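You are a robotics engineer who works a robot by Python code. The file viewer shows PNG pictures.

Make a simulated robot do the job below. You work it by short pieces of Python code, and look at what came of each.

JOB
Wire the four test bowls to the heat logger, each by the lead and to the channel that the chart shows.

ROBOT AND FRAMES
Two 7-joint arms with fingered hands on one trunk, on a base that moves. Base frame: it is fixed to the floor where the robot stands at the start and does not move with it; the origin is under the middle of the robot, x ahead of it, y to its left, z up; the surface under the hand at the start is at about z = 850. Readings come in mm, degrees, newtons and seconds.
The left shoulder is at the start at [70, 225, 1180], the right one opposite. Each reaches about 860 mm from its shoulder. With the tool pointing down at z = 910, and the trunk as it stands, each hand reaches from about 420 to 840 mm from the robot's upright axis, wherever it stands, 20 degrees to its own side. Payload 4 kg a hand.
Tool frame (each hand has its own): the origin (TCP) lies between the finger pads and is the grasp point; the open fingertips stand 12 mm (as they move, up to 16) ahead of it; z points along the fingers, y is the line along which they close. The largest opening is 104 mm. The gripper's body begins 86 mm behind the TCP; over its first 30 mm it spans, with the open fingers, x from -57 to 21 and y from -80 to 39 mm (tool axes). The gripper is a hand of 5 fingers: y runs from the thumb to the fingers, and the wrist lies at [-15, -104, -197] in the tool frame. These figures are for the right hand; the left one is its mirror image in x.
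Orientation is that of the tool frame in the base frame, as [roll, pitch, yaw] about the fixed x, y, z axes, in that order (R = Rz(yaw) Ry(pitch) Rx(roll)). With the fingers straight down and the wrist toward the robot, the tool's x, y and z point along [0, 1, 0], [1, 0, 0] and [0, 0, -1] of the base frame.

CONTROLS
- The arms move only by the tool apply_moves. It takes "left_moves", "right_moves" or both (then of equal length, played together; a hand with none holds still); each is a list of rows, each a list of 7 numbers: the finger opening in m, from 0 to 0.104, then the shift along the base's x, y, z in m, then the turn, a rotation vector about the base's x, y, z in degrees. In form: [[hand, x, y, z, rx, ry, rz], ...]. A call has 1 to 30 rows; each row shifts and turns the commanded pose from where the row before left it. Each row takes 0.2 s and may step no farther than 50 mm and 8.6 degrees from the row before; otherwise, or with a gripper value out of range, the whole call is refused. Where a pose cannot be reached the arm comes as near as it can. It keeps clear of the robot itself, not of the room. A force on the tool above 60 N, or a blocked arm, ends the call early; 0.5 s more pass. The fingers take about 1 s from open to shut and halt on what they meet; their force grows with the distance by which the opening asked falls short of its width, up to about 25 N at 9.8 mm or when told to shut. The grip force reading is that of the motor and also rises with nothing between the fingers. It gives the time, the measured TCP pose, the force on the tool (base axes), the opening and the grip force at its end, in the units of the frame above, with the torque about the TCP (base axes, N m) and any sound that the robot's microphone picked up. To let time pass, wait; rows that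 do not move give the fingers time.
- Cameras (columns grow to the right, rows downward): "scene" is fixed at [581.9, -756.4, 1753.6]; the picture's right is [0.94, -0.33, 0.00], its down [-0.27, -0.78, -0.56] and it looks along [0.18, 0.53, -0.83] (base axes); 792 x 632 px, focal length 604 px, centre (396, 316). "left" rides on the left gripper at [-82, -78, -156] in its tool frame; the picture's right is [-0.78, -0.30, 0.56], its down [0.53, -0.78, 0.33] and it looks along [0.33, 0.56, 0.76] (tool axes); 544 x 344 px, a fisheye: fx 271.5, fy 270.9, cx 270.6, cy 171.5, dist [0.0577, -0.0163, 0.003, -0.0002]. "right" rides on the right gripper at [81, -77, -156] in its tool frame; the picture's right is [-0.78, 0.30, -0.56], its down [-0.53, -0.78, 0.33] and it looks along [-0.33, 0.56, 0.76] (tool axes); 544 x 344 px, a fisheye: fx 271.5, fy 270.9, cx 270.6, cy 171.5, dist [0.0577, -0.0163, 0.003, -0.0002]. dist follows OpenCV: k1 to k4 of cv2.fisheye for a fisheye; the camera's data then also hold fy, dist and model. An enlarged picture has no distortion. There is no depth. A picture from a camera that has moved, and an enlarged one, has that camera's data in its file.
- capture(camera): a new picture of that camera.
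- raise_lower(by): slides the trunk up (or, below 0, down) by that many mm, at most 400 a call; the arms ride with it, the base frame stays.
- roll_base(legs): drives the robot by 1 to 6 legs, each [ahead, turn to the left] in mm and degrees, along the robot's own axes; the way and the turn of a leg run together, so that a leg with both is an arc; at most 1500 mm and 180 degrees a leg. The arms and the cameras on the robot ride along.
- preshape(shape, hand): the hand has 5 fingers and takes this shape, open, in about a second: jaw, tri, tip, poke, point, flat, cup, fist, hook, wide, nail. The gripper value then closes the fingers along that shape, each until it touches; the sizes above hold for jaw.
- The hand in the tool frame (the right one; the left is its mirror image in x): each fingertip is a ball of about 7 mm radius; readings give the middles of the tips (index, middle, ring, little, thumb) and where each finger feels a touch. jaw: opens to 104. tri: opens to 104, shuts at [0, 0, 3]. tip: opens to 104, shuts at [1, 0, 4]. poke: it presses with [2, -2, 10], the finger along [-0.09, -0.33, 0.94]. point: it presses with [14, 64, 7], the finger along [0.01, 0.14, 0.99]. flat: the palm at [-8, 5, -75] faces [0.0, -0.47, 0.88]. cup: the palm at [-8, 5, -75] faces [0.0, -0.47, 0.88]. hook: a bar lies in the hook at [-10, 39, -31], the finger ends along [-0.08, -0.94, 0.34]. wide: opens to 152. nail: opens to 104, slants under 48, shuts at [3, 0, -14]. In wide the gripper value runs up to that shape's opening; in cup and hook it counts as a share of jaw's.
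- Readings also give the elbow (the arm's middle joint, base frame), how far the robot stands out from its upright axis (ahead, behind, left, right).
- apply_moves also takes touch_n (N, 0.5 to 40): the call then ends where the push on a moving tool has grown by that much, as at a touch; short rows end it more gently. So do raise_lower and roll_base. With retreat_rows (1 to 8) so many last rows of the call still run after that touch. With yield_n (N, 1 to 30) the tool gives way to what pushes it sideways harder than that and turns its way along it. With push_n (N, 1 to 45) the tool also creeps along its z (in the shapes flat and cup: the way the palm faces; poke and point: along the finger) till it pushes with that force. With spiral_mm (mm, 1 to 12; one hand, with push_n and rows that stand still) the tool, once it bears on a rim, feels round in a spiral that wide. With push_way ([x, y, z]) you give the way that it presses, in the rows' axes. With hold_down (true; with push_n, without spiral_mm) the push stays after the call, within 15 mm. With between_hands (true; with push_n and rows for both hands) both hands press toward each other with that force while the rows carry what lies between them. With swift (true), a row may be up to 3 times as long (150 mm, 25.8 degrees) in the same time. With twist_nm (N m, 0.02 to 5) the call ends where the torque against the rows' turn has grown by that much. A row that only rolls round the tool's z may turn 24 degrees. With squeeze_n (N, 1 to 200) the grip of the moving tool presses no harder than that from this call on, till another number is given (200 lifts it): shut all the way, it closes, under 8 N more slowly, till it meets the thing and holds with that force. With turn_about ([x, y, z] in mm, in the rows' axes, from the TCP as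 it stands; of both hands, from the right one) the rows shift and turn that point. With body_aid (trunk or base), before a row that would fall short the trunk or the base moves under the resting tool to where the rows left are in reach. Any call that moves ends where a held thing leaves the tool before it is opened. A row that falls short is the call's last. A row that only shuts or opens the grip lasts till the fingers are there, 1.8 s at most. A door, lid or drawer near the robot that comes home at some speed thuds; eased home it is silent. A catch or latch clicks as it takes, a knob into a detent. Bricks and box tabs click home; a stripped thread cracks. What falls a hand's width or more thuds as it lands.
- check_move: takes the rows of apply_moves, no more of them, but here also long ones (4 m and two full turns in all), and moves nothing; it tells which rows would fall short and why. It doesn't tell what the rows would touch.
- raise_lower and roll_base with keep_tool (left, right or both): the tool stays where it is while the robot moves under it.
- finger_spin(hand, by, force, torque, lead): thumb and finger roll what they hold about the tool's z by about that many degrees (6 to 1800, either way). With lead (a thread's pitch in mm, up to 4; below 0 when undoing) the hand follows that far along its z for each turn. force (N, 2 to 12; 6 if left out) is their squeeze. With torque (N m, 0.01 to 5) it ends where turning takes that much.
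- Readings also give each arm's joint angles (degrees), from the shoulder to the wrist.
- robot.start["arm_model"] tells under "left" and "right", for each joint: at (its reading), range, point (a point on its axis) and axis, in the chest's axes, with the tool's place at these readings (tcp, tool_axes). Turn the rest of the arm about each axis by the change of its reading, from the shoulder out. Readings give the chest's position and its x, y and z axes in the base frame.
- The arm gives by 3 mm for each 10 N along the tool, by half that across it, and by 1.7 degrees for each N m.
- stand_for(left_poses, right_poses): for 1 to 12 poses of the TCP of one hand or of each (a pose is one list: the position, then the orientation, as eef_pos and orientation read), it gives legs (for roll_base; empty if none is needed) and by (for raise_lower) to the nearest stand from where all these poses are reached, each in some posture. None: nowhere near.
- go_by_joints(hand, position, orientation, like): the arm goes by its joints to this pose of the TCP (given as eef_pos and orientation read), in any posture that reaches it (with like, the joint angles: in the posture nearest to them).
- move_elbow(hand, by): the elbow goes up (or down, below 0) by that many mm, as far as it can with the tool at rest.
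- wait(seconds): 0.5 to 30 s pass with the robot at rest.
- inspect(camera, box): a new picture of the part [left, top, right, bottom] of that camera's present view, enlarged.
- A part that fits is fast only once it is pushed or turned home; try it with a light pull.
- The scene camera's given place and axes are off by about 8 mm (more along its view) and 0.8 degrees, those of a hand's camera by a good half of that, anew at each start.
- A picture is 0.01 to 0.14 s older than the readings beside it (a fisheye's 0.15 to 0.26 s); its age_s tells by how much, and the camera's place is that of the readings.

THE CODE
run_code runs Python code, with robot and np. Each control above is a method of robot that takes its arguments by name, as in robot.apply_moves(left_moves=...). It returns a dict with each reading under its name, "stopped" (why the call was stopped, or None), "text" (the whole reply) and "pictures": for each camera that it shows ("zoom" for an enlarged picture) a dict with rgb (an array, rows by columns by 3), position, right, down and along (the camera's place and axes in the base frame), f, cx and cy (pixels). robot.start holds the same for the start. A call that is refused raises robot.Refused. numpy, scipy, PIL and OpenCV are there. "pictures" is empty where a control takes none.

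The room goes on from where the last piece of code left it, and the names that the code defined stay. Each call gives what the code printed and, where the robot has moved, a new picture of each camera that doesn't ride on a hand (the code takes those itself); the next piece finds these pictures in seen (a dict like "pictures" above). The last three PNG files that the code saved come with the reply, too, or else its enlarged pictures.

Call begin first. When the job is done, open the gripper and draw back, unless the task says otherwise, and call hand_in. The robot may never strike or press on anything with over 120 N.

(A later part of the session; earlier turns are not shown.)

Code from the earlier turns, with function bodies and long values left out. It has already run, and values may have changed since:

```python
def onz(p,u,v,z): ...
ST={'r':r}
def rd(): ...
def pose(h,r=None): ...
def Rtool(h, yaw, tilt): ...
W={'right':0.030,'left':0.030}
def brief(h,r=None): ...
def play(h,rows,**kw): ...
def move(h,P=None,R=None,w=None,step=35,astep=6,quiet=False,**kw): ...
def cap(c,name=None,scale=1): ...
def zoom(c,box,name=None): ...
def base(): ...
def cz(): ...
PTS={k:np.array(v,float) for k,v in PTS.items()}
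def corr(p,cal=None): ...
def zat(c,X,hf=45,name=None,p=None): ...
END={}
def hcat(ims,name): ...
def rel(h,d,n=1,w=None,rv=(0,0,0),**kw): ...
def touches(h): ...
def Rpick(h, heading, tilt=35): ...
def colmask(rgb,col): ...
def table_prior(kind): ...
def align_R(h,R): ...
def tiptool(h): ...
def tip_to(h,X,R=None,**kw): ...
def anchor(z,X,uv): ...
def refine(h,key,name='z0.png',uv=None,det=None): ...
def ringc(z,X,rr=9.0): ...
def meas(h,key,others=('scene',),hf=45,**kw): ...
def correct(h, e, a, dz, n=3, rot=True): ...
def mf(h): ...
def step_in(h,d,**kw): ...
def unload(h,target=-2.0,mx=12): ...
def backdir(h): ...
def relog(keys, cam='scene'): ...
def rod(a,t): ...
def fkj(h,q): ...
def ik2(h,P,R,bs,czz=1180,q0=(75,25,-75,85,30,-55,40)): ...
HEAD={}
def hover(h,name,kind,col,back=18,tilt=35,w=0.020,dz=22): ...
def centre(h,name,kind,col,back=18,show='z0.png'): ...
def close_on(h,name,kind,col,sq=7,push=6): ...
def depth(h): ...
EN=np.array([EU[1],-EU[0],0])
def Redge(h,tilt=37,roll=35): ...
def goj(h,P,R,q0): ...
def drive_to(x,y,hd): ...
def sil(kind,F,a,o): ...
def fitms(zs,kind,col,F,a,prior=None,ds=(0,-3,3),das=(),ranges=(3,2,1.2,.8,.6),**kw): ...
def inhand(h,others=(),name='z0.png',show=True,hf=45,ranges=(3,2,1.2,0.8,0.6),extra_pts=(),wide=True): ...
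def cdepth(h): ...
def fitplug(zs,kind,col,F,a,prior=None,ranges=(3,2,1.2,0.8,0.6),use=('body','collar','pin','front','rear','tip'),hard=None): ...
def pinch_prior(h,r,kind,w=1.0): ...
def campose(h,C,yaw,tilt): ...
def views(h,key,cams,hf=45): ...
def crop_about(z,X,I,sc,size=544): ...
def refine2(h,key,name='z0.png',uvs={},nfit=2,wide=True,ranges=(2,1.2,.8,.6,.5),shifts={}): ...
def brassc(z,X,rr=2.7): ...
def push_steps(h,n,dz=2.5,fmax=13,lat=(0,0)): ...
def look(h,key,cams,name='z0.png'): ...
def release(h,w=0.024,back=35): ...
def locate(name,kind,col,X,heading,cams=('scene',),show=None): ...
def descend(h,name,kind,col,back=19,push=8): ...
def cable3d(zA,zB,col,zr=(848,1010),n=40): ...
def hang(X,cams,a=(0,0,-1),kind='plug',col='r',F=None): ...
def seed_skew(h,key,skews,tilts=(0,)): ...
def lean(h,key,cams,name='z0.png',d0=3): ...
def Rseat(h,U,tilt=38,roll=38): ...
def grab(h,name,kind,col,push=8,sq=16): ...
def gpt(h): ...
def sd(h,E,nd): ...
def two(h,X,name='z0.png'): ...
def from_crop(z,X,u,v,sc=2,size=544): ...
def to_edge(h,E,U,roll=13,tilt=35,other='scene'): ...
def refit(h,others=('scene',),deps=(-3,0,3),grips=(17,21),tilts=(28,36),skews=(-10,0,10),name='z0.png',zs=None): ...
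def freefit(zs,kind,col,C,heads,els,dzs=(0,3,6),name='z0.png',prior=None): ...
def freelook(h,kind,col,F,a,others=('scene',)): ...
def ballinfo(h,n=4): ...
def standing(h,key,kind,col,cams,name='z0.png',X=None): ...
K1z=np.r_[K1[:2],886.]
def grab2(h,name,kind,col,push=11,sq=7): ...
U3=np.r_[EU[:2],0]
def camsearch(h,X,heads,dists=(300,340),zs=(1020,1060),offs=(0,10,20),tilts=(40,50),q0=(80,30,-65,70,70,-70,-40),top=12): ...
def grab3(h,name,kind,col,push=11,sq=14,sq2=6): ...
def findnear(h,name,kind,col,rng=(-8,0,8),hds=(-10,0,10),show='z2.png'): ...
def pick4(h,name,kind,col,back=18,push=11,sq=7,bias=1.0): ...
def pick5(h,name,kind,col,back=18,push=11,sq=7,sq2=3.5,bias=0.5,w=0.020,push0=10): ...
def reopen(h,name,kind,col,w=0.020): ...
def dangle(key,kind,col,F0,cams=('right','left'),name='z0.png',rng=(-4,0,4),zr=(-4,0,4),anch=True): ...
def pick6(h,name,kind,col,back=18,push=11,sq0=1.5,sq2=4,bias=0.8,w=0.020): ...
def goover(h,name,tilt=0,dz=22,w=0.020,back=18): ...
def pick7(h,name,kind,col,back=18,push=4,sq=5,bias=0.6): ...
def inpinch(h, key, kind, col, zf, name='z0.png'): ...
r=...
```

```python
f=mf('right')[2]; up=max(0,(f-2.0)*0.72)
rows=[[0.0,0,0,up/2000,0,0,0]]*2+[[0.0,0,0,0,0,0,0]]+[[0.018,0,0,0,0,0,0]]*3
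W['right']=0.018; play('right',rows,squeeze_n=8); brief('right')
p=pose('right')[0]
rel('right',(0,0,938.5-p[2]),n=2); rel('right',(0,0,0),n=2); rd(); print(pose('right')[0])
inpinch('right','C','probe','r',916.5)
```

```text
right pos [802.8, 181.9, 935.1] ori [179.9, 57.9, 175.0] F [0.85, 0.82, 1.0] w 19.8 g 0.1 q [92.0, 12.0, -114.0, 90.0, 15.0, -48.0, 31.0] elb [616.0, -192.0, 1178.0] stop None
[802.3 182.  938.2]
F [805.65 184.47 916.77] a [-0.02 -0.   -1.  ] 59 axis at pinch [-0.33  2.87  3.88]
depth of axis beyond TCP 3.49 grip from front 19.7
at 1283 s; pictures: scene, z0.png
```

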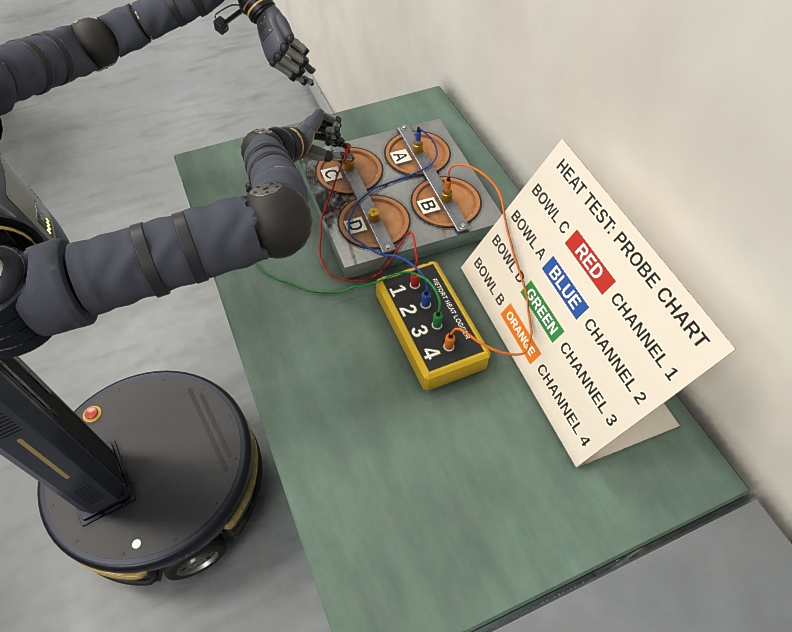

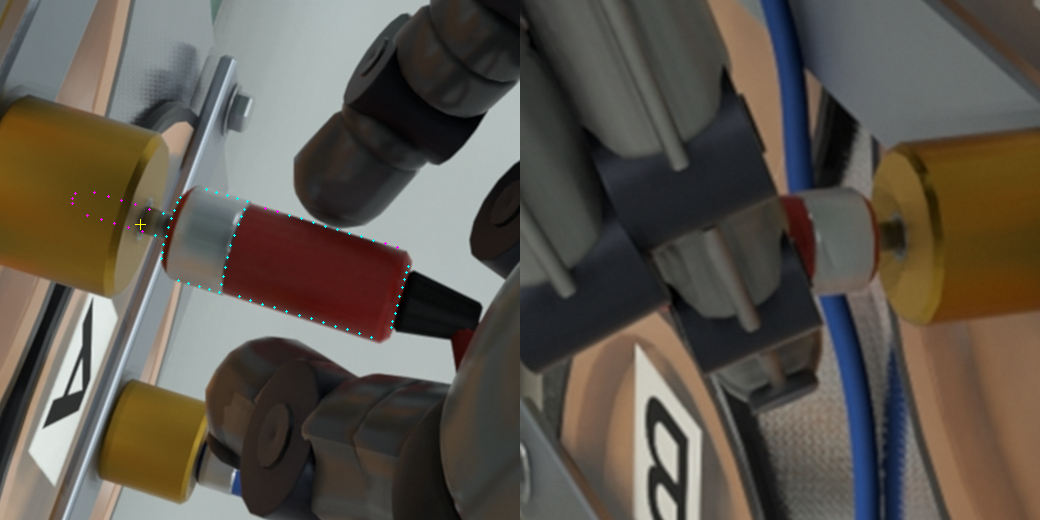

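```python
rel('right',(0.9,3.0,0),n=2); rel('right',(0,0,0),n=4,w=0.0,squeeze_n=6); print(pose('right')[0],mf('right')); ballinfo('right',2)
r=step_in('right',(0,0,-5),squeeze_n=16); cdepth('right')
for i in range(4):
    if r['stopped'] or not r.get('right_touch') or 'snap' in r['text'] or mf('right')[2]>13: break
    r=step_in('right',(0,0,-3.0 if i<2 else -2.0),squeeze_n=19); cdepth('right')
look('right','C',['right','left'])
```

```text
[803.3 186.  936.9] [ 0.31 -0.01  0.41]
balls [[0.6, 9.0, 4.2], [-0.2, -11.7, 2.8]] dist 20.8 n [3.3 2.5] contacts n [1.8 1.2] axis 3.5 w 5.8 g 6.1
z [804.2 185.2 937.3] F [ 1.57 -0.87  6.74] w 4.1 g 16.5
contacts [[1.6, 5.5, 3.1], None, None, None, [-0.2, -6.3, 1.7]] [1.8, 1.6] g 16.5 w 4.1
z [802.9 185.8 935.9] F [ 1.47  0.28 10.26] w 3.9 g 18.7
contacts [[2.0, 5.5, 3.8], None, None, None, [-0.5, -5.7, 1.1]] [2.2, 1.2] g 18.7 w 3.9
z [803.8 185.7 934.2] F [ 2.05  0.48 11.73] w 3.8 g 18.8
contacts [[1.4, 4.9, 4.3], None, None, None, [-1.7, -5.2, 0.9]] [3.0, 1.6] g 18.8 w 3.8
z [803.3 186.  932. ] F [ 1.24 -0.66 13.02] w 3.7 g 19.0
contacts [[2.6, 5.4, 4.7], None, None, None, [-5.1, -6.1, 0.4]] [2.7, 3.0] g 19.0 w 3.7
at 1291 s; pictures: scene, z0.png
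```

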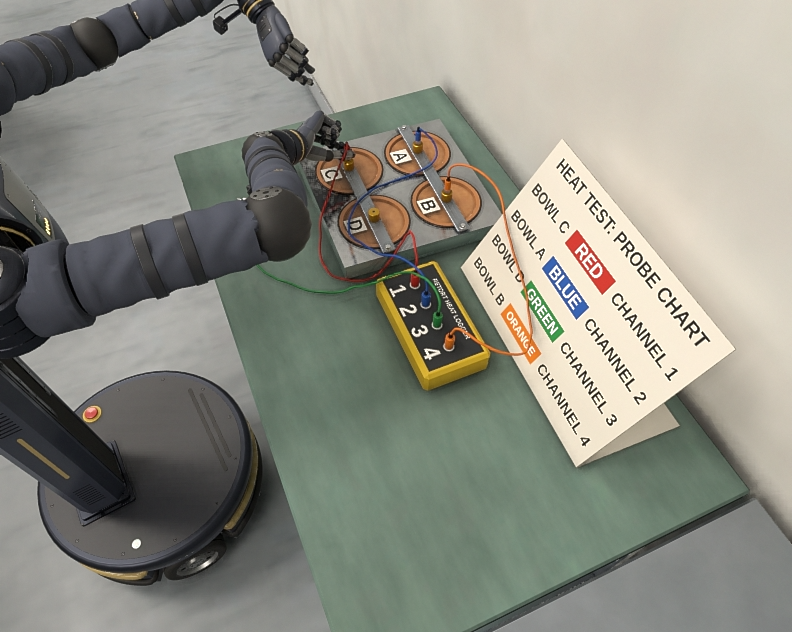

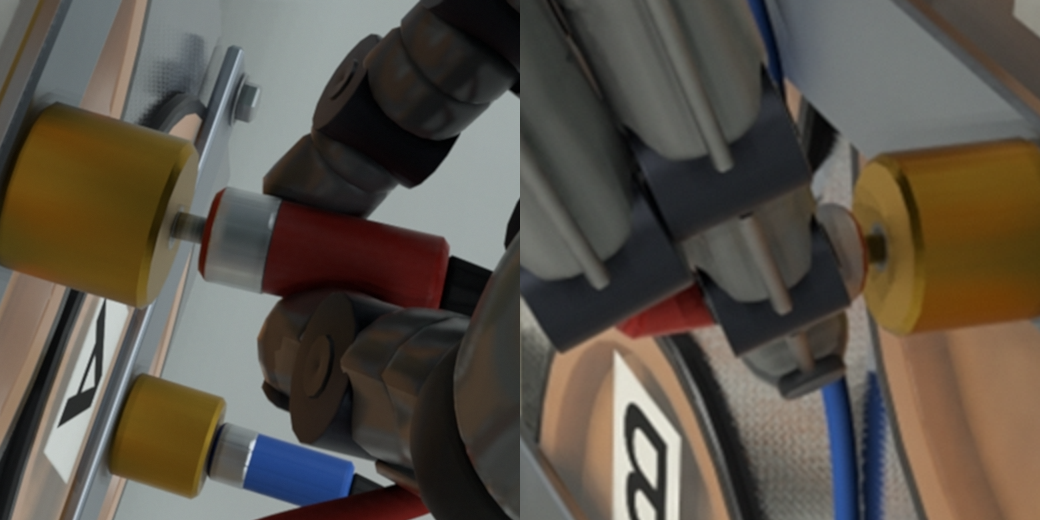

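```python
f=mf('right')[2]; up=max(0,(f-2.0)*0.72)
rows=[[0.0,0,0,up/2000,0,0,0]]*2+[[0.0,0,0,0,0,0,0]]+[[0.020,0,0,0,0,0,0]]*3
W['right']=0.020; play('right',rows,squeeze_n=6); brief('right')
p=pose('right')[0]
rel('right',(0,0,945-p[2]),n=3); rel('right',(0,0,0),n=2); rd(); print(pose('right')[0])
inpinch('right','C','probe','r',916.5)
zat('scene',PTS['C']+[0,0,30],52,name='z1.png')
```

```text
right pos [803.3, 185.5, 933.1] ori [179.9, 57.9, 175.1] F [0.59, 0.35, 0.03] w 20.9 g 0.1 q [92.0, 11.0, -114.0, 90.0, 15.0, -48.0, 30.0] elb [617.0, -190.0, 1173.0] stop None
[802.8 185.2 945.3]
F [805.88 184.34 917.36] a [-0.03 -0.01 -1.  ] 53 axis at pinch [-0.6  -0.3   4.31]
depth of axis beyond TCP 4.03 grip from front 26.2
at 1295 s; pictures: scene, z0.png, z1.png
```

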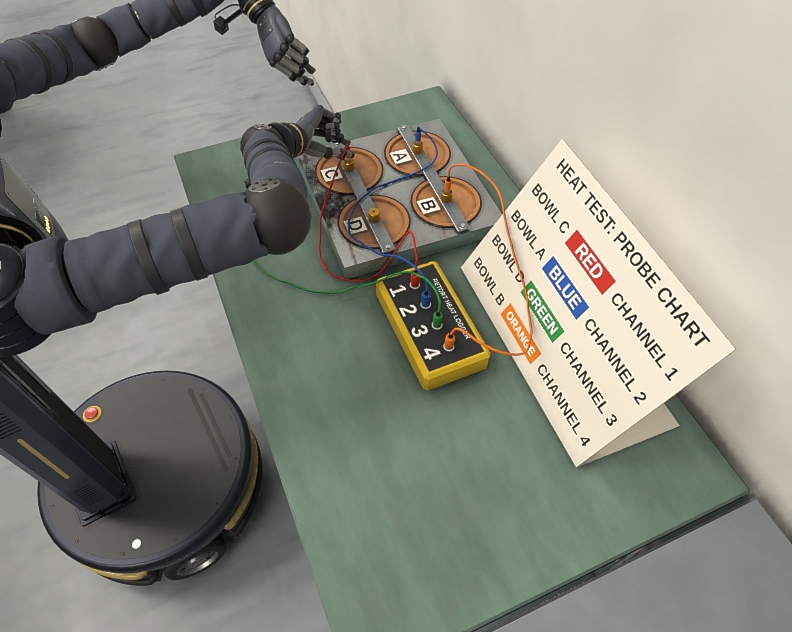

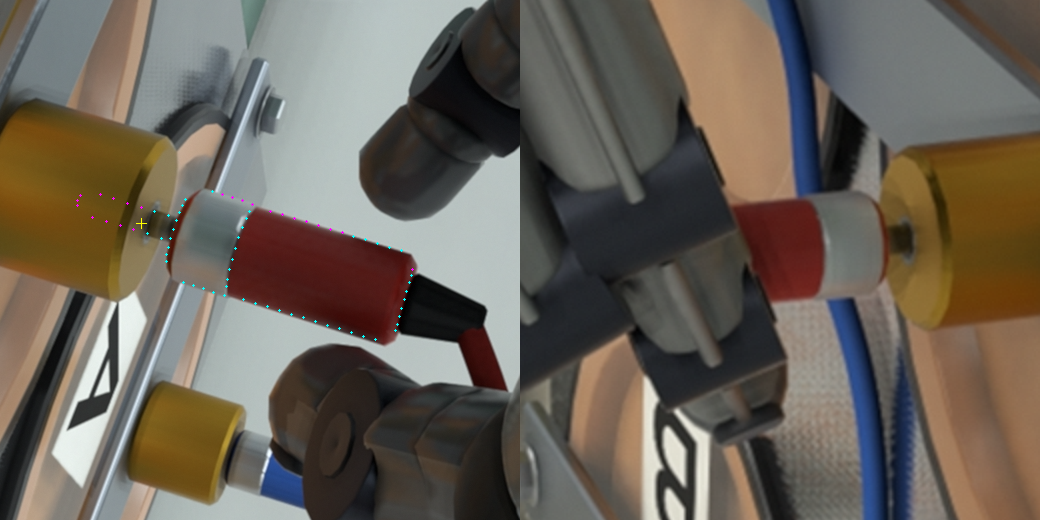

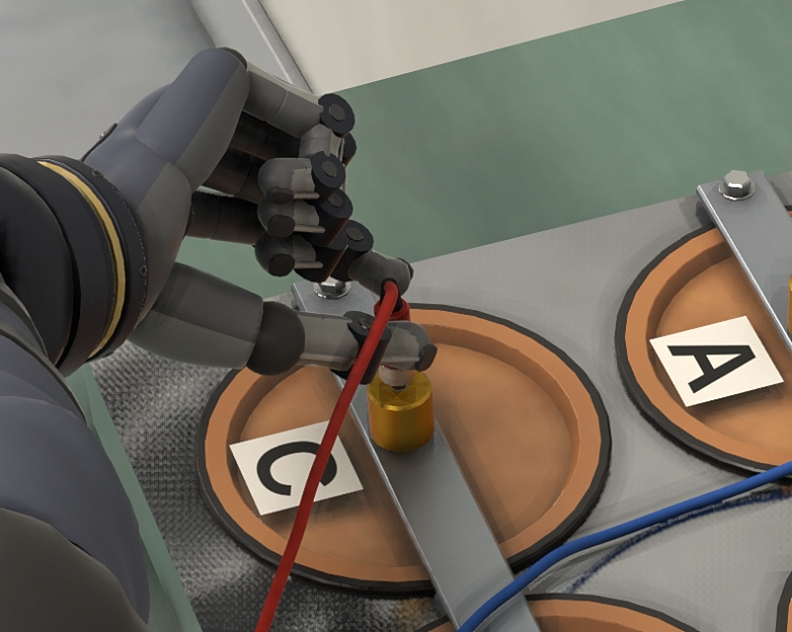

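```python
rel('right',(0.3,0.2,12.5),n=4); rel('right',(0,0,0),n=5,w=0.0,squeeze_n=4); print(pose('right')[0],mf('right')); cdepth('right'); print(ST['r']['right_fingertips'][0],ST['r']['right_fingertips'][4])
r=rel('right',(0,0,-6),n=6,touch_n=2.5); print(pose('right')[0],mf('right')); cdepth('right')
rd()
X=PTS['C']+[0,0,24]; zs=[zat(c,X,50) for c in ('right','left')]; hcat(zs,'z0.png')
```

```text
[804.5 186.4 956.7] [ 0.3   0.05 -0.13]
contacts [[2.9, 0.5, 2.8], None, None, None, [2.5, -4.5, 1.9]] [1.0, 0.4] g 2.9 w 0.0
[2.3, 3.5, 3.5] [0.4, -12.0, 3.0]
  >> stopped in row 3 (right hand): the force on the tool changed by as much as was asked; the commanded pose now lies on the row's line, as far along as the tool got
STOPPED stopped in row 3 (right hand): the force on the tool changed by as much as was asked; the commanded pose now lies on the row's line, as far along as the tool got
[804.3 186.3 956.2] [1.2 1.1 2.2]
contacts [[2.3, -0.5, 2.6], None, None, None, [1.0, -6.0, 1.7]] [1.1, 1.0] g 3.2 w 0.0
at 1299 s; pictures: scene, z0.png
```

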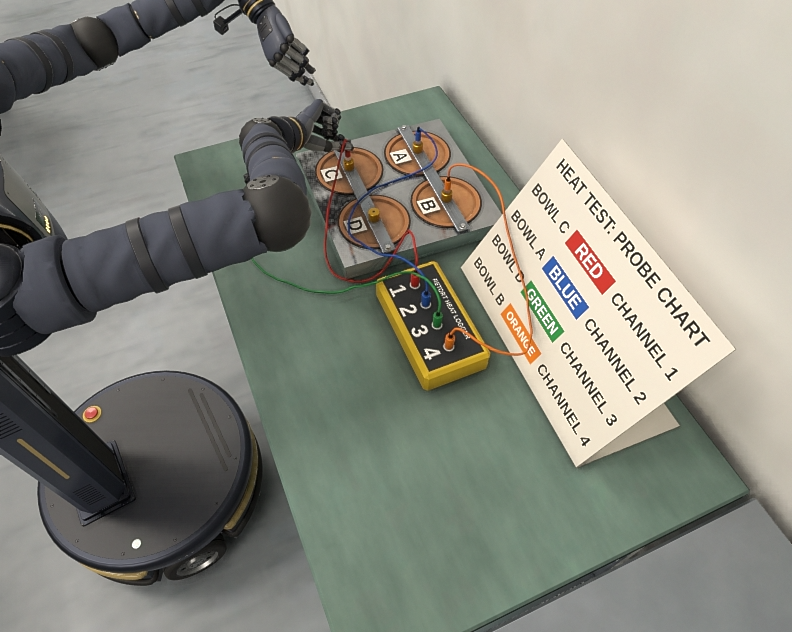

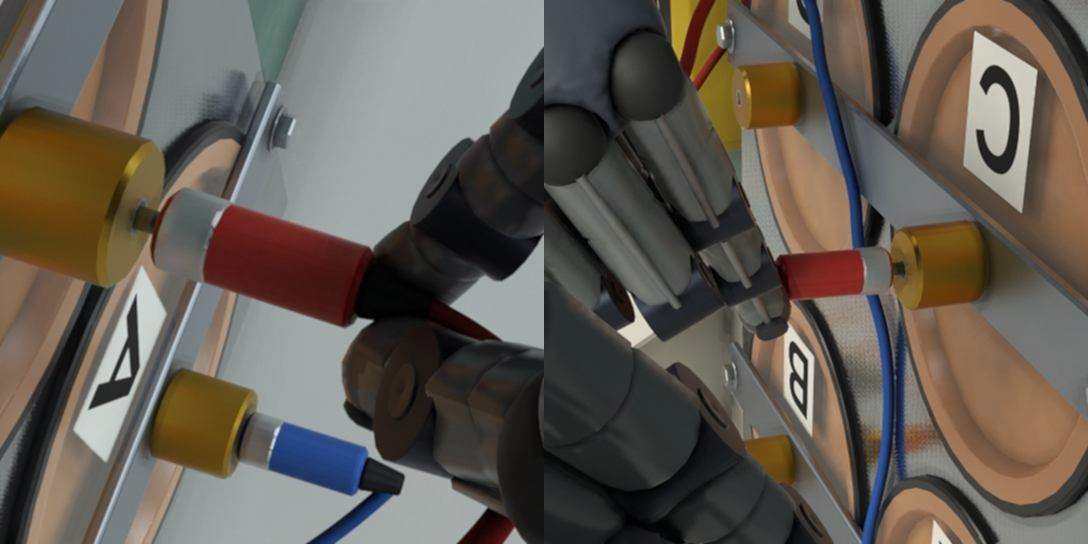

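```python
r=step_in('right',(-0.8,0,-2.5),squeeze_n=9); cdepth('right')
for i in range(7):
    if r['stopped'] or not r.get('right_touch') or 'snap' in r['text'] or mf('right')[2]>18: break
    r=step_in('right',(0,0,-2.5),squeeze_n=12); cdepth('right')
rd(); X=PTS['C']+[0,0,24]; zs=[zat(c,X,50) for c in ('right','left')]; hcat(zs,'z0.png')
```

```text
z [803.7 186.6 959.4] F [2.97 1.39 5.99] w 0.0 g 8.6
contacts [[7.0, 1.2, 4.3], None, None, None, [2.4, -4.6, 0.6]] [0.2, -0.7] g 8.6 w 0.0
z [803.5 185.9 957.4] F [1.76 1.1  7.06] w 0.0 g 12.1
contacts [[3.5, -0.7, 1.8], None, None, None, [1.4, -5.8, 1.4]] [-0.2, 0.5] g 12.1 w 0.0
z [803.9 186.7 955.9] F [ 1.62  1.86 10.41] w 0.0 g 12.1
contacts [[5.0, 0.4, 1.4], None, None, None, [1.2, -6.3, 1.4]] [-1.3, 0.6] g 12.1 w 0.0
z [803.2 186.  955. ] F [ 2.45  1.74 13.37] w 0.0 g 11.6
contacts [[4.9, 0.4, 2.7], None, None, None, [-0.7, -6.0, 0.4]] [-0.1, 0.7] g 11.6 w 0.0
  >> heard: snap
z [804.4 187.  951.3] F [ 2.37  2.18 13.55] w 0.0 g 12.3
contacts [[3.6, -0.1, 2.6], None, None, None, [0.4, -5.6, -0.3]] [0.4, -0.5] g 12.3 w 0.0
at 1306 s; pictures: scene, z0.png
```

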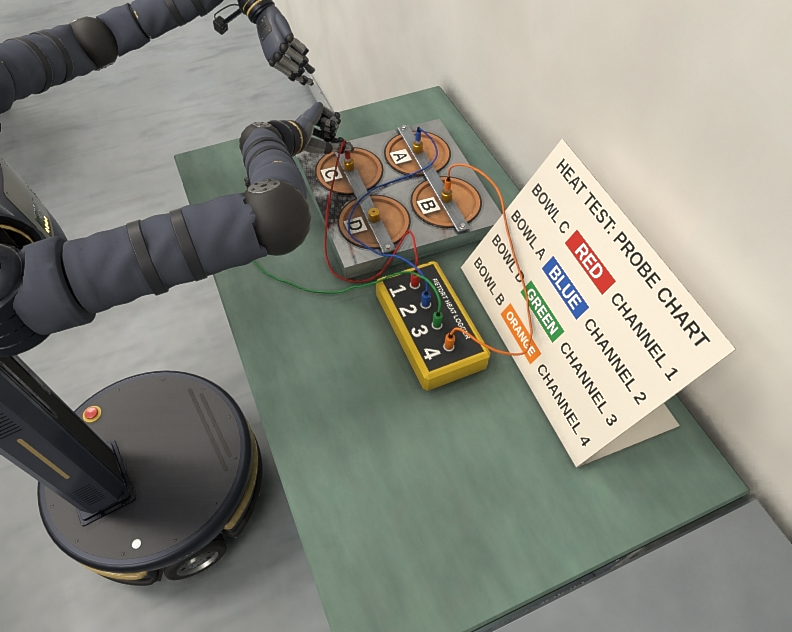

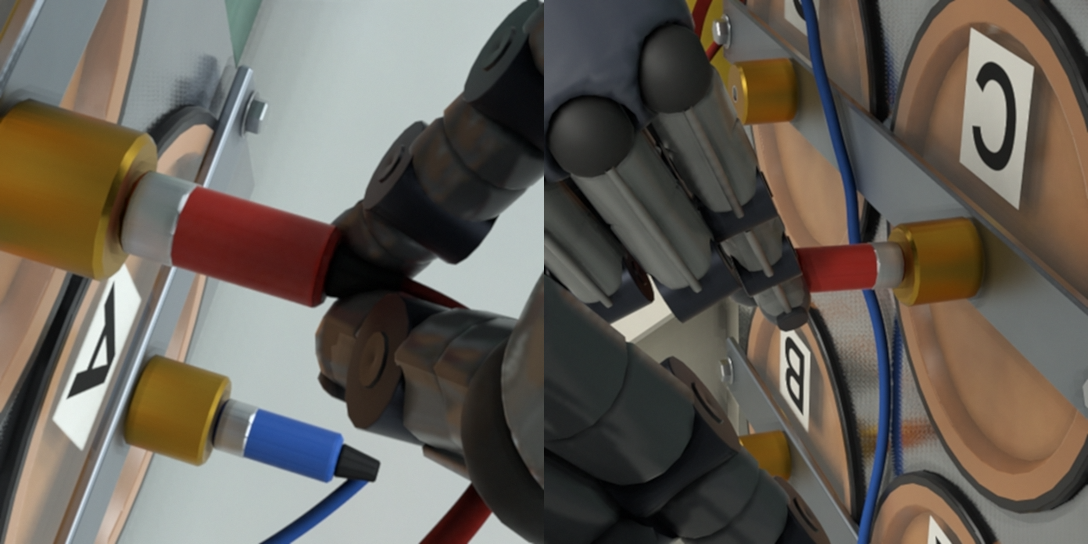

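```python
f=mf('right')[2]; up=max(0,(f-2.0)*0.72)
rows=[[0.0,0,0,up/2000,0,0,0]]*2+[[0.0,0,0,0,0,0,0]]+[[0.022,0,0,0,0,0,0]]*3
W['right']=0.022; play('right',rows); brief('right')
rel('right',(-3,0,-12),n=3); b=backdir('right'); rel('right',b*40,n=6); rd(); brief('right'); print(touches('right'))
look('right','C',['right','left'])
```

```text
right pos [803.9, 186.0, 951.2] ori [-180.0, 57.9, 175.2] F [1.05, 0.83, 0.87] w 24.7 g 0.0 q [93.0, 12.0, -113.0, 91.0, 18.0, -48.0, 29.0] elb [617.0, -192.0, 1184.0] stop None
right pos [760.4, 189.7, 938.8] ori [-180.0, 57.9, 175.2] F [0.14, 0.31, 0.04] w 24.7 g 0.0 q [91.0, 11.0, -113.0, 97.0, 14.0, -56.0, 32.0] elb [614.0, -186.0, 1177.0] stop None
{}
at 1311 s; pictures: scene, z0.png
```

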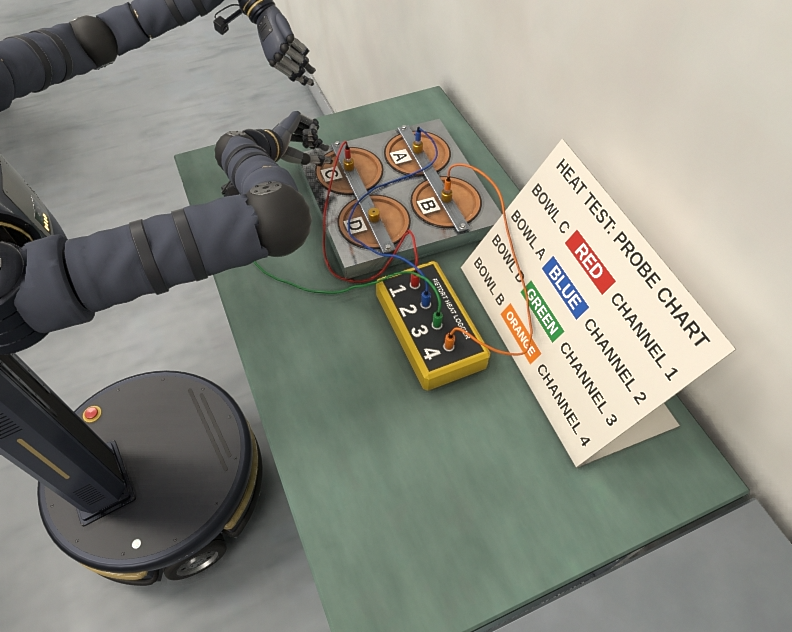

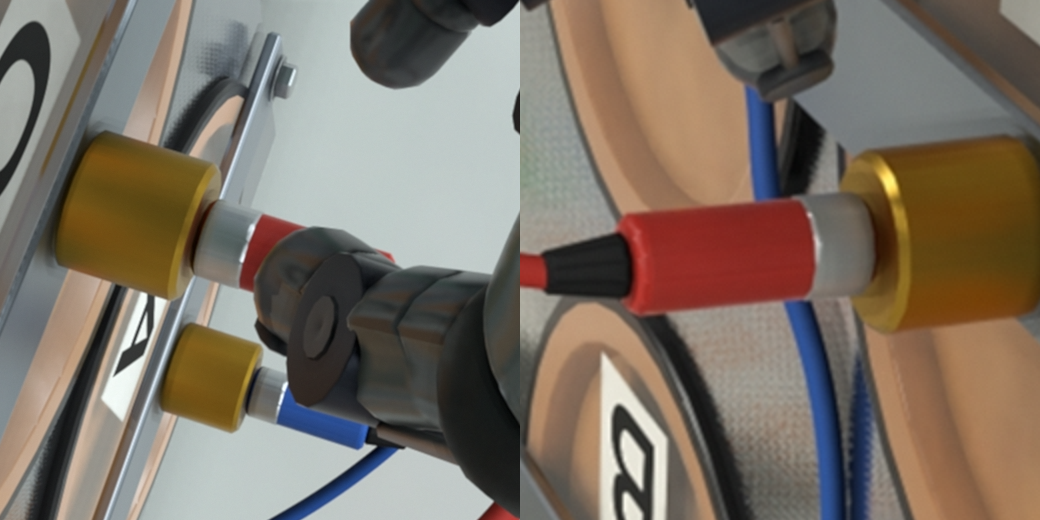

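```python
p,R=pose('right'); move('right',p+[-45,10,10],R,step=15,quiet=True); move('right',p+[-60,10,70],R,step=20,quiet=True)
move('right',np.array([640,215,1000]),Rtool('right',50,5),quiet=True); rd(); brief('right')
cap('right','z0.png',1.6); zoom('scene',[290,130,470,310],'z1.png'); zat('left',PTS['D']+[-30,20,0],80,name='z2.png')
```

```text
right pos [701.4, 199.3, 1011.9] ori [-180.0, 57.9, 175.2] F [0.0, 0.9, -0.2] w 24.7 g 0.1 q [98.0, 9.0, -107.0, 108.0, 23.0, -67.0, 30.0] elb [614.0, -181.0, 1220.0] stop None
   err 3.3 0.0
right pos [638.7, 215.4, 999.8] ori [179.9, 5.2, 139.9] F [0.26, -0.13, 0.25] w 24.7 g 0.0 q [88.0, 8.0, -85.0, 98.0, 57.0, -76.0, 53.0] elb [614.0, -169.0, 1170.0] stop None
at 1316 s; pictures: scene, z0.png, z1.png, z2.png
```

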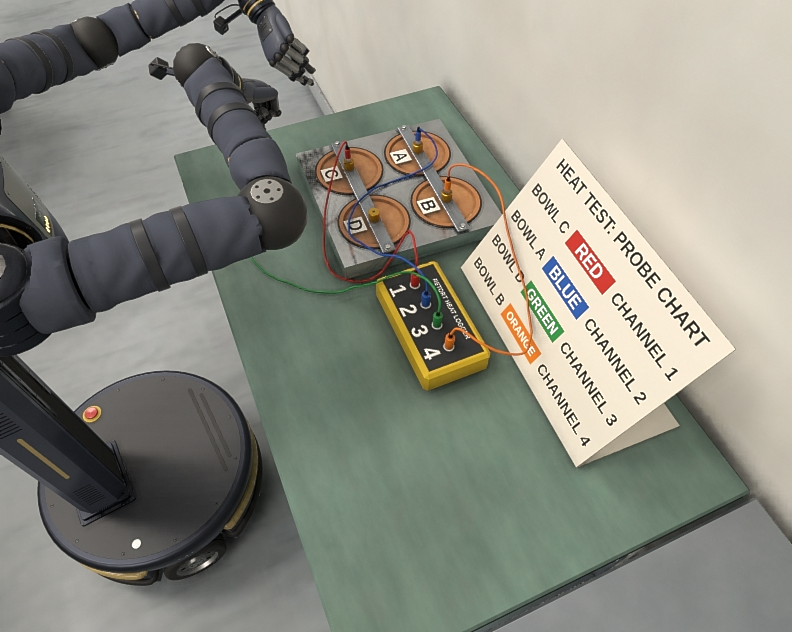

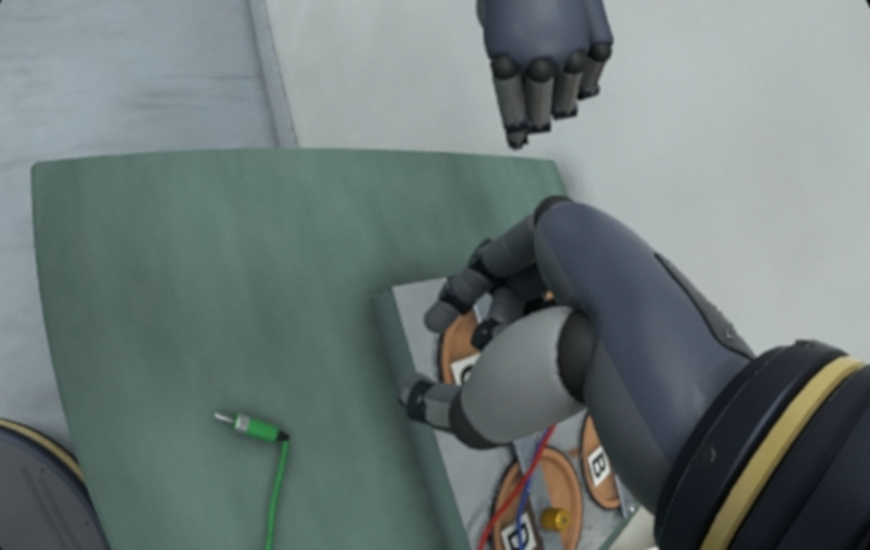

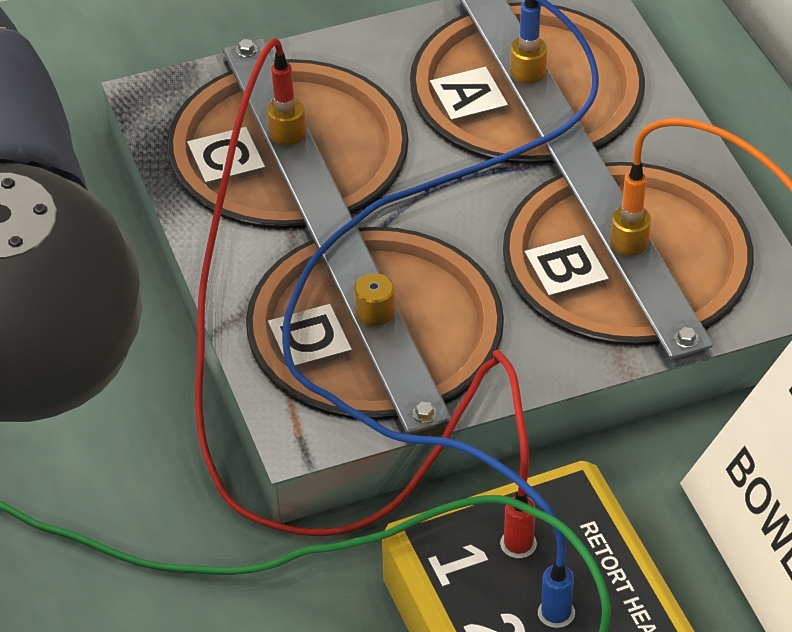

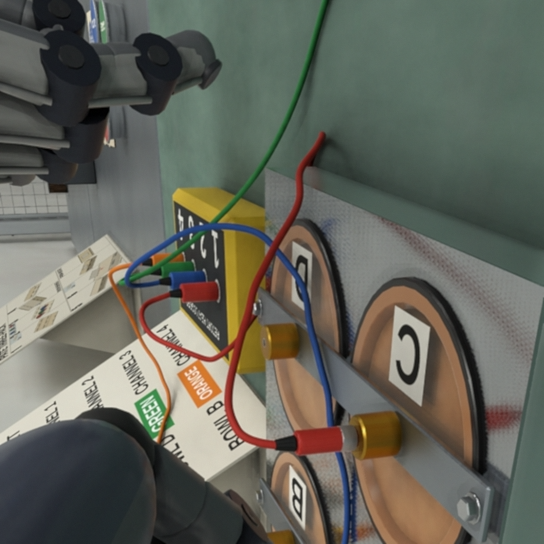

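```python
zS=zoom('scene',[290,130,470,310]); zL=zat('left',PTS['D']+[-30,20,0],80)
for col in 'rb':
    P_=cable3d(zS,zL,col,n=30); P_=P_[np.argsort(P_[:,1])]; print(col); print(P_[(P_[:,0]<840)&(P_[:,1]>-120)].round(0))
n=findnear('right','gP','probe','g',show='z0.png')
for tl in (0,):
    R=Rpick('right',HEAD['gP'],tl); m,q,pts=ik2('right',END['gP'],R,base(),cz(),q0=(88,8,-85,98,57,-76,53)); print(m,q.round(0))
```

```text
r
[[814. -90. 928.   8.]
 [778. -85. 868.   2.]
 [788. -84. 874.   2.]
 [767. -84. 862.   2.]
 [796. -81. 880.   2.]
 [755. -80. 857.   2.]
 [805. -77. 887.   2.]
 [735. -74. 858.   2.]
 [814. -72. 893.   2.]
 [724. -65. 856.   3.]
 [830. -58. 902.   2.]
 [715. -54. 854.   2.]
 [838. -52. 908.   2.]
 [708. -43. 854.   2.]
 [704. -32. 857.   2.]
 [702. -20. 862.   2.]
 [702.  -8. 867.   1.]
 [704.   5. 873.   2.]
 [707.  18. 882.   2.]
 [712.  29. 891.   1.]
 [717.  44. 898.   2.]
 [722.  59. 903.   1.]
 [727.  72. 910.   2.]
 [733.  81. 918.   1.]
 [739.  90. 926.   1.]
 [746.  99. 934.   2.]
 [755. 102. 965.   4.]
 [752. 108. 942.   1.]
 [765. 131. 954.   1.]
 [772. 141. 960.   1.]
 [780. 151. 965.   1.]
 [802. 155. 966.   2.]
 [801. 180. 963.   8.]
 [804. 181. 927.   4.]
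 [796. 197. 939.   5.]]
b
[[ 814. -114.  942.    3.]
 [ 787. -110.  954.    2.]
 [ 805. -102.  936.    7.]
 [ 773.  -84.  944.    2.]
 [ 767.  -70.  939.    2.]
 [ 762.  -55.  935.    3.]
 [ 756.  -36.  925.    4.]
 [ 798.  -32.  867.    2.]
 [ 751.  -13.  931.    4.]
 [ 754.  -12.  911.   13.]
 [ 753.  -11.  950.    2.]
 [ 776.   12.  964.    2.]
 [ 772.   52.  897.    2.]
 [ 781.   65.  898.    1.]
 [ 803.   87.  897.    2.]
 [ 816.   96.  895.    2.]
 [ 828.  103.  895.    1.]]
gP [593.79 191.3  855.74] 148.5 72
37.43465247369532 [ 71.  14. -91. 103.  42. -63.  51.]
at 1316 s; pictures: z0.png
```

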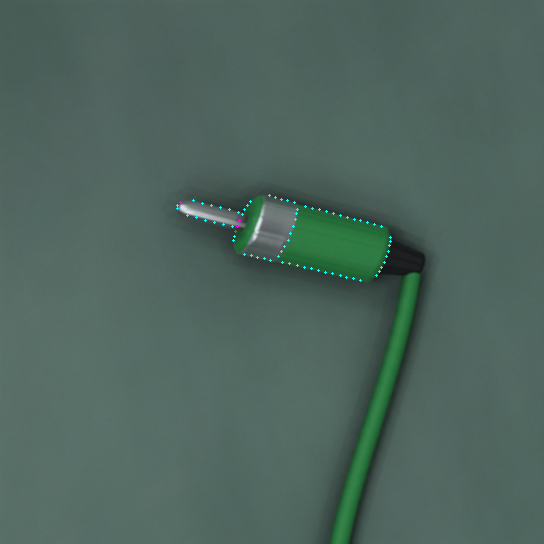

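```python
goover('right','gP',tilt=0,back=19.5)
n=findnear('right','gP','probe','g',rng=(-3,0,3),show='z0.png')
ok=False
if n>25:
    goover('right','gP',tilt=0,back=19.5); ok=pick7('right','gP','probe','g',back=19.5)
print(ok)
```

```text
gP [593.27 190.03 855.81] 149.2 64
gP [593.52 189.88 855.81] 149.2 [66]
offset [ 0.09 -0.53  0.  ] z 885.5
gP [594.11 191.62 855.81] 149.1 [71]
offset [0.78 2.31 0.  ] z 871.4
  >> stopped in row 9 (right hand): the force on the tool changed by as much as was asked; the commanded pose now lies on the row's line, as far along as the tool got
STOPPED stopped in row 9 (right hand): the force on the tool changed by as much as was asked; the commanded pose now lies on the row's line, as far along as the tool got
right pos [597.6, 190.3, 862.0] ori [180.0, -0.1, 149.1] F [0.06, -0.23, 2.88] w 22.0 g 7.7 q [73.0, 15.0, -93.0, 104.0, 44.0, -61.0, 51.0] elb [604.0, -215.0, 1079.0] stop None
right pos [596.1, 190.1, 861.4] ori [179.8, 0.0, 149.1] F [0.38, 0.85, 4.57] w 14.8 g 4.7 q [73.0, 15.0, -93.0, 104.0, 44.0, -61.0, 51.0] elb [602.0, -212.0, 1080.0] stop None
gP [593.72 191.4  855.75] 149.5 [59]
depth of axis beyond TCP 5.66 grip from front 17.7
contacts [[1.7, 10.7, 7.7], None, None, None, [1.0, -5.1, 3.1]] [7.7, 3.1] g 4.7 w 14.8
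contacts [[1.4, 4.9, 4.9], None, None, None, [1.0, -4.3, 4.1]] [4.9, 4.1] g 4.9 w 15.2
balls [[0.5, 10.9, 3.5], [1.7, -11.0, 1.6]] dist 22.0 n [3.5 1.6] contacts n [4.8 3.8] axis 5.7 w 14.8 g 5.1
True
at 1332 s; pictures: scene, z0.png, z1.png, z2.png
```

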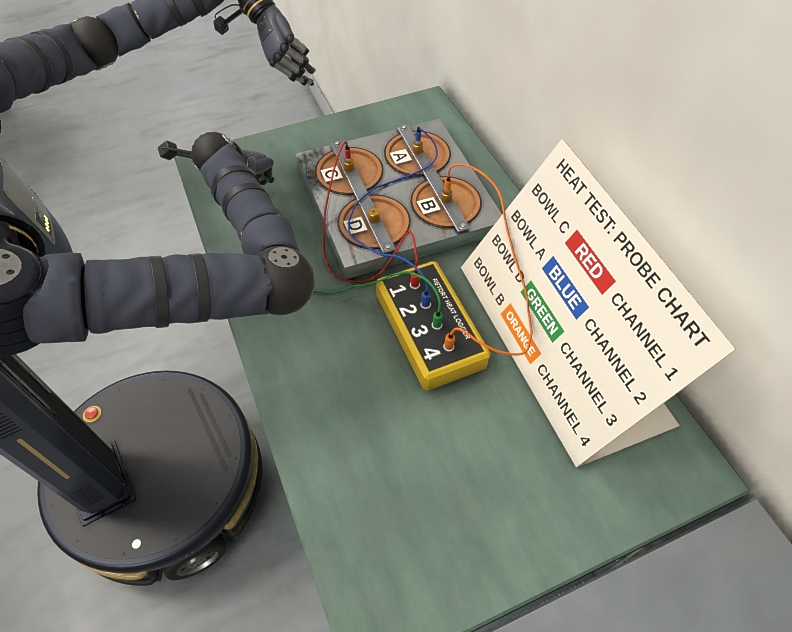

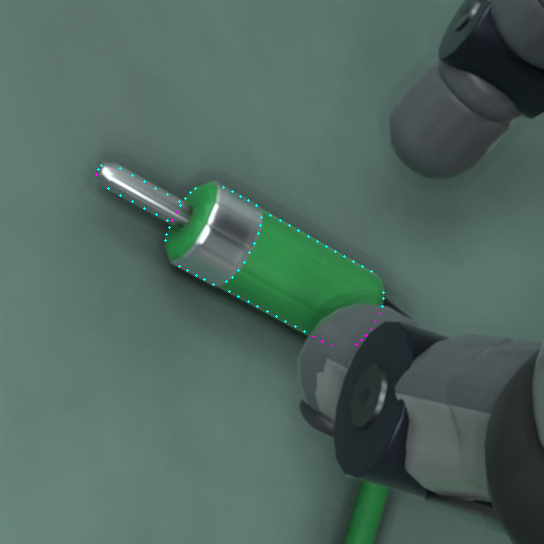

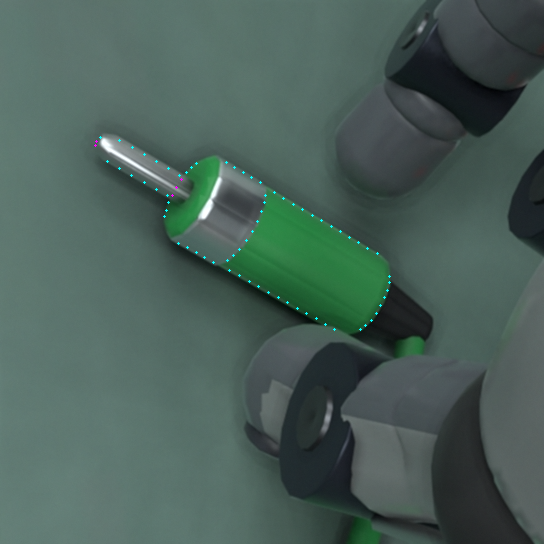

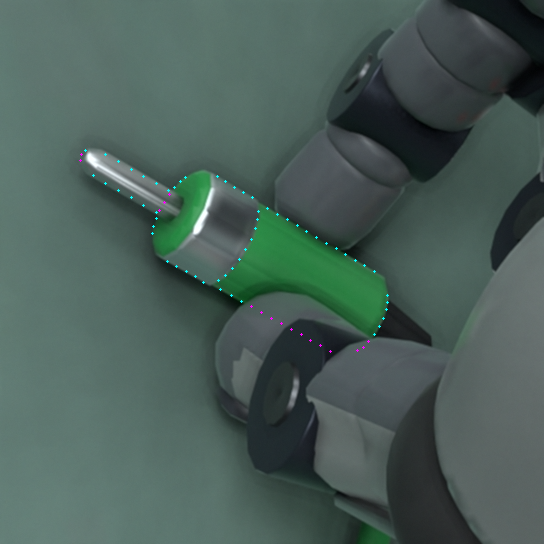

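```python
r=move('right',np.array([650,225,880]),Rpick('right',95,0),step=10,astep=5,quiet=True,squeeze_n=4); cdepth('right')
r=rel('right',(25,5,28),n=4); cdepth('right')
if ST['r'].get('right_touch') and not r['stopped']:
    Eb=K1z+U3*299+np.r_[EN[:2],0]*2.4
    Rs=Rseat('right',U3,0,13); N=np.array([U3[1],-U3[0],0])
    r=move('right',Eb+[0,0,5.8+7]-Rs@gpt('right'),Rs,step=10,astep=4,quiet=True); cdepth('right'); rd()
    F,a=inhand('right',['left']); p,R=pose('right'); G=p+R@gpt('right'); print('in',(G-Eb)@N,'above',G[2]-5.8-886,p)
```

```text
>> stopped in row 11 (right hand): the held thing left the tool; the commanded pose is now the measured one
STOPPED stopped in row 11 (right hand): the held thing left the tool; the commanded pose is now the measured one
right pos [637.8, 217.4, 878.5] ori [-179.9, 0.1, 106.2] F [0.0, 0.0, 0.7] w 0.0 g 1.4 q [71.0, 1.0, -88.0, 91.0, 34.0, -89.0, 86.0] elb [590.0, -131.0, 1072.0] stop stopped in row 11 (right hand): the held thing left the tool; the commanded pose is now the measured one
   err 14.5 11.2
contacts None [] g 1.4 w 0.0
contacts None [] g 4.2 w 0.0
at 1335 s; pictures: scene
```

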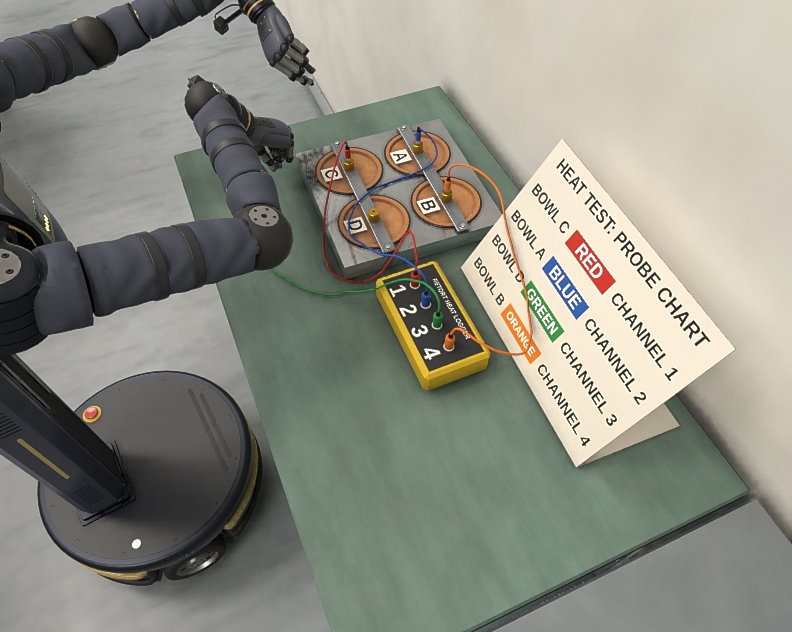

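```python
rel('right',(-10,0,25),n=3,w=0.025); rel('right',(0,0,0),n=2); rd(); cap('right','z0.png',1.6); z=zat('right',np.array([615,205,856.]),80,name='z1.png')
```

```text
at 1338 s; pictures: scene, z0.png, z1.png
```

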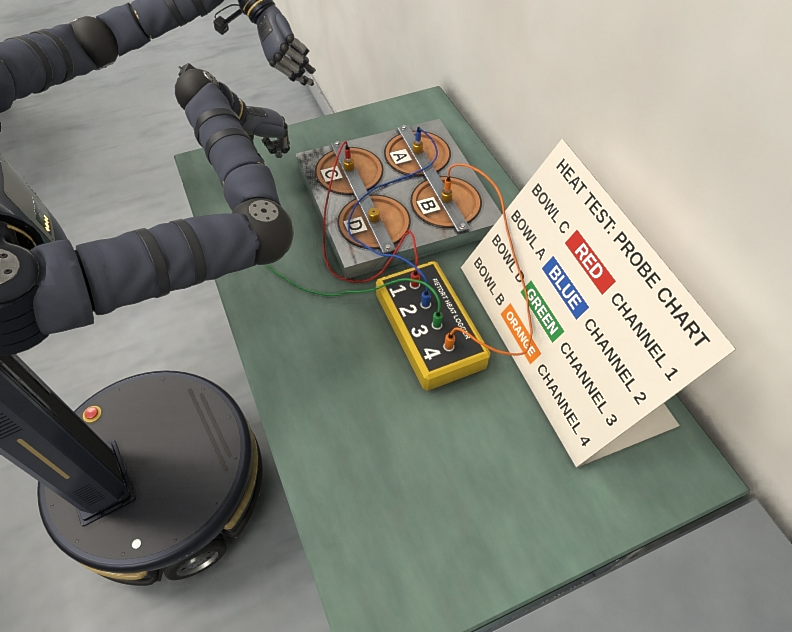

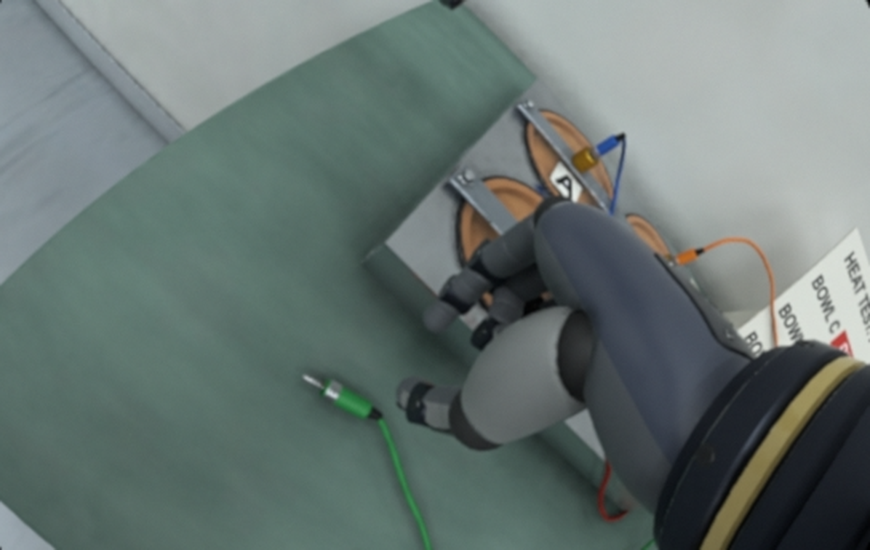

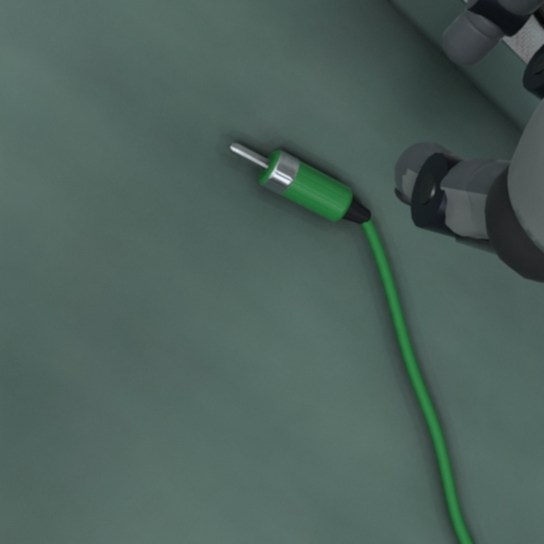

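```python
X=onz(corr(z),307,188,855.8); X2=onz(corr(z),232,147,855.8); print(X)
END['gP']=X; HEAD['gP']=np.degrees(np.arctan2(X2[1]-X[1],X2[0]-X[0]))
n=findnear('right','gP','probe','g',rng=(-3,0,3),show='z0.png')
ok=False
if n>25:
    goover('right','gP',tilt=0,back=19.5); ok=pick7('right','gP','probe','g',back=19.5,push=5)
print(ok)
```

```text
[634.46 219.19 855.8 ]
gP [634.77 219.78 855.78] 104.6 68
gP [635.2  219.18 855.81] 105.1 [62]
offset [-0.92 -0.96  0.  ] z 884.3
gP [633.9  220.48 855.77] 105.4 [69]
offset [-2.7   1.24  0.  ] z 870.5
  >> stopped in row 10 (right hand): the force on the tool changed by as much as was asked; the commanded pose now lies on the row's line, as far along as the tool got
STOPPED stopped in row 10 (right hand): the force on the tool changed by as much as was asked; the commanded pose now lies on the row's line, as far along as the tool got
right pos [637.1, 215.7, 863.1] ori [179.8, -0.1, 104.2] F [0.26, -0.75, 4.02] w 19.4 g 0.0 q [69.0, 0.0, -88.0, 90.0, 32.0, -90.0, 87.0] elb [583.0, -132.0, 1060.0] stop None
right pos [637.4, 216.5, 863.7] ori [179.9, -0.1, 104.3] F [1.12, -0.62, 4.74] w 6.2 g 5.1 q [69.0, 1.0, -88.0, 90.0, 32.0, -90.0, 87.0] elb [583.0, -132.0, 1060.0] stop None
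gP [633.86 218.78 855.76] 107.4 [59]
depth of axis beyond TCP 7.95 grip from front 18.2
contacts [[1.9, 6.4, 8.1], None, None, None, [0.7, -7.5, 4.6]] [8.1, 4.6] g 5.1 w 6.2
contacts [[1.0, 3.0, 4.9], None, None, None, [0.5, -6.6, 4.4]] [4.9, 4.4] g 5.6 w 5.5
balls [[1.2, 8.0, 5.0], [-0.3, -13.5, 2.4]] dist 21.7 n [5.  2.4] contacts n [5.2 5. ] axis 7.9 w 5.1 g 5.3
True
at 1350 s; pictures: scene, z0.png, z1.png, z2.png
```

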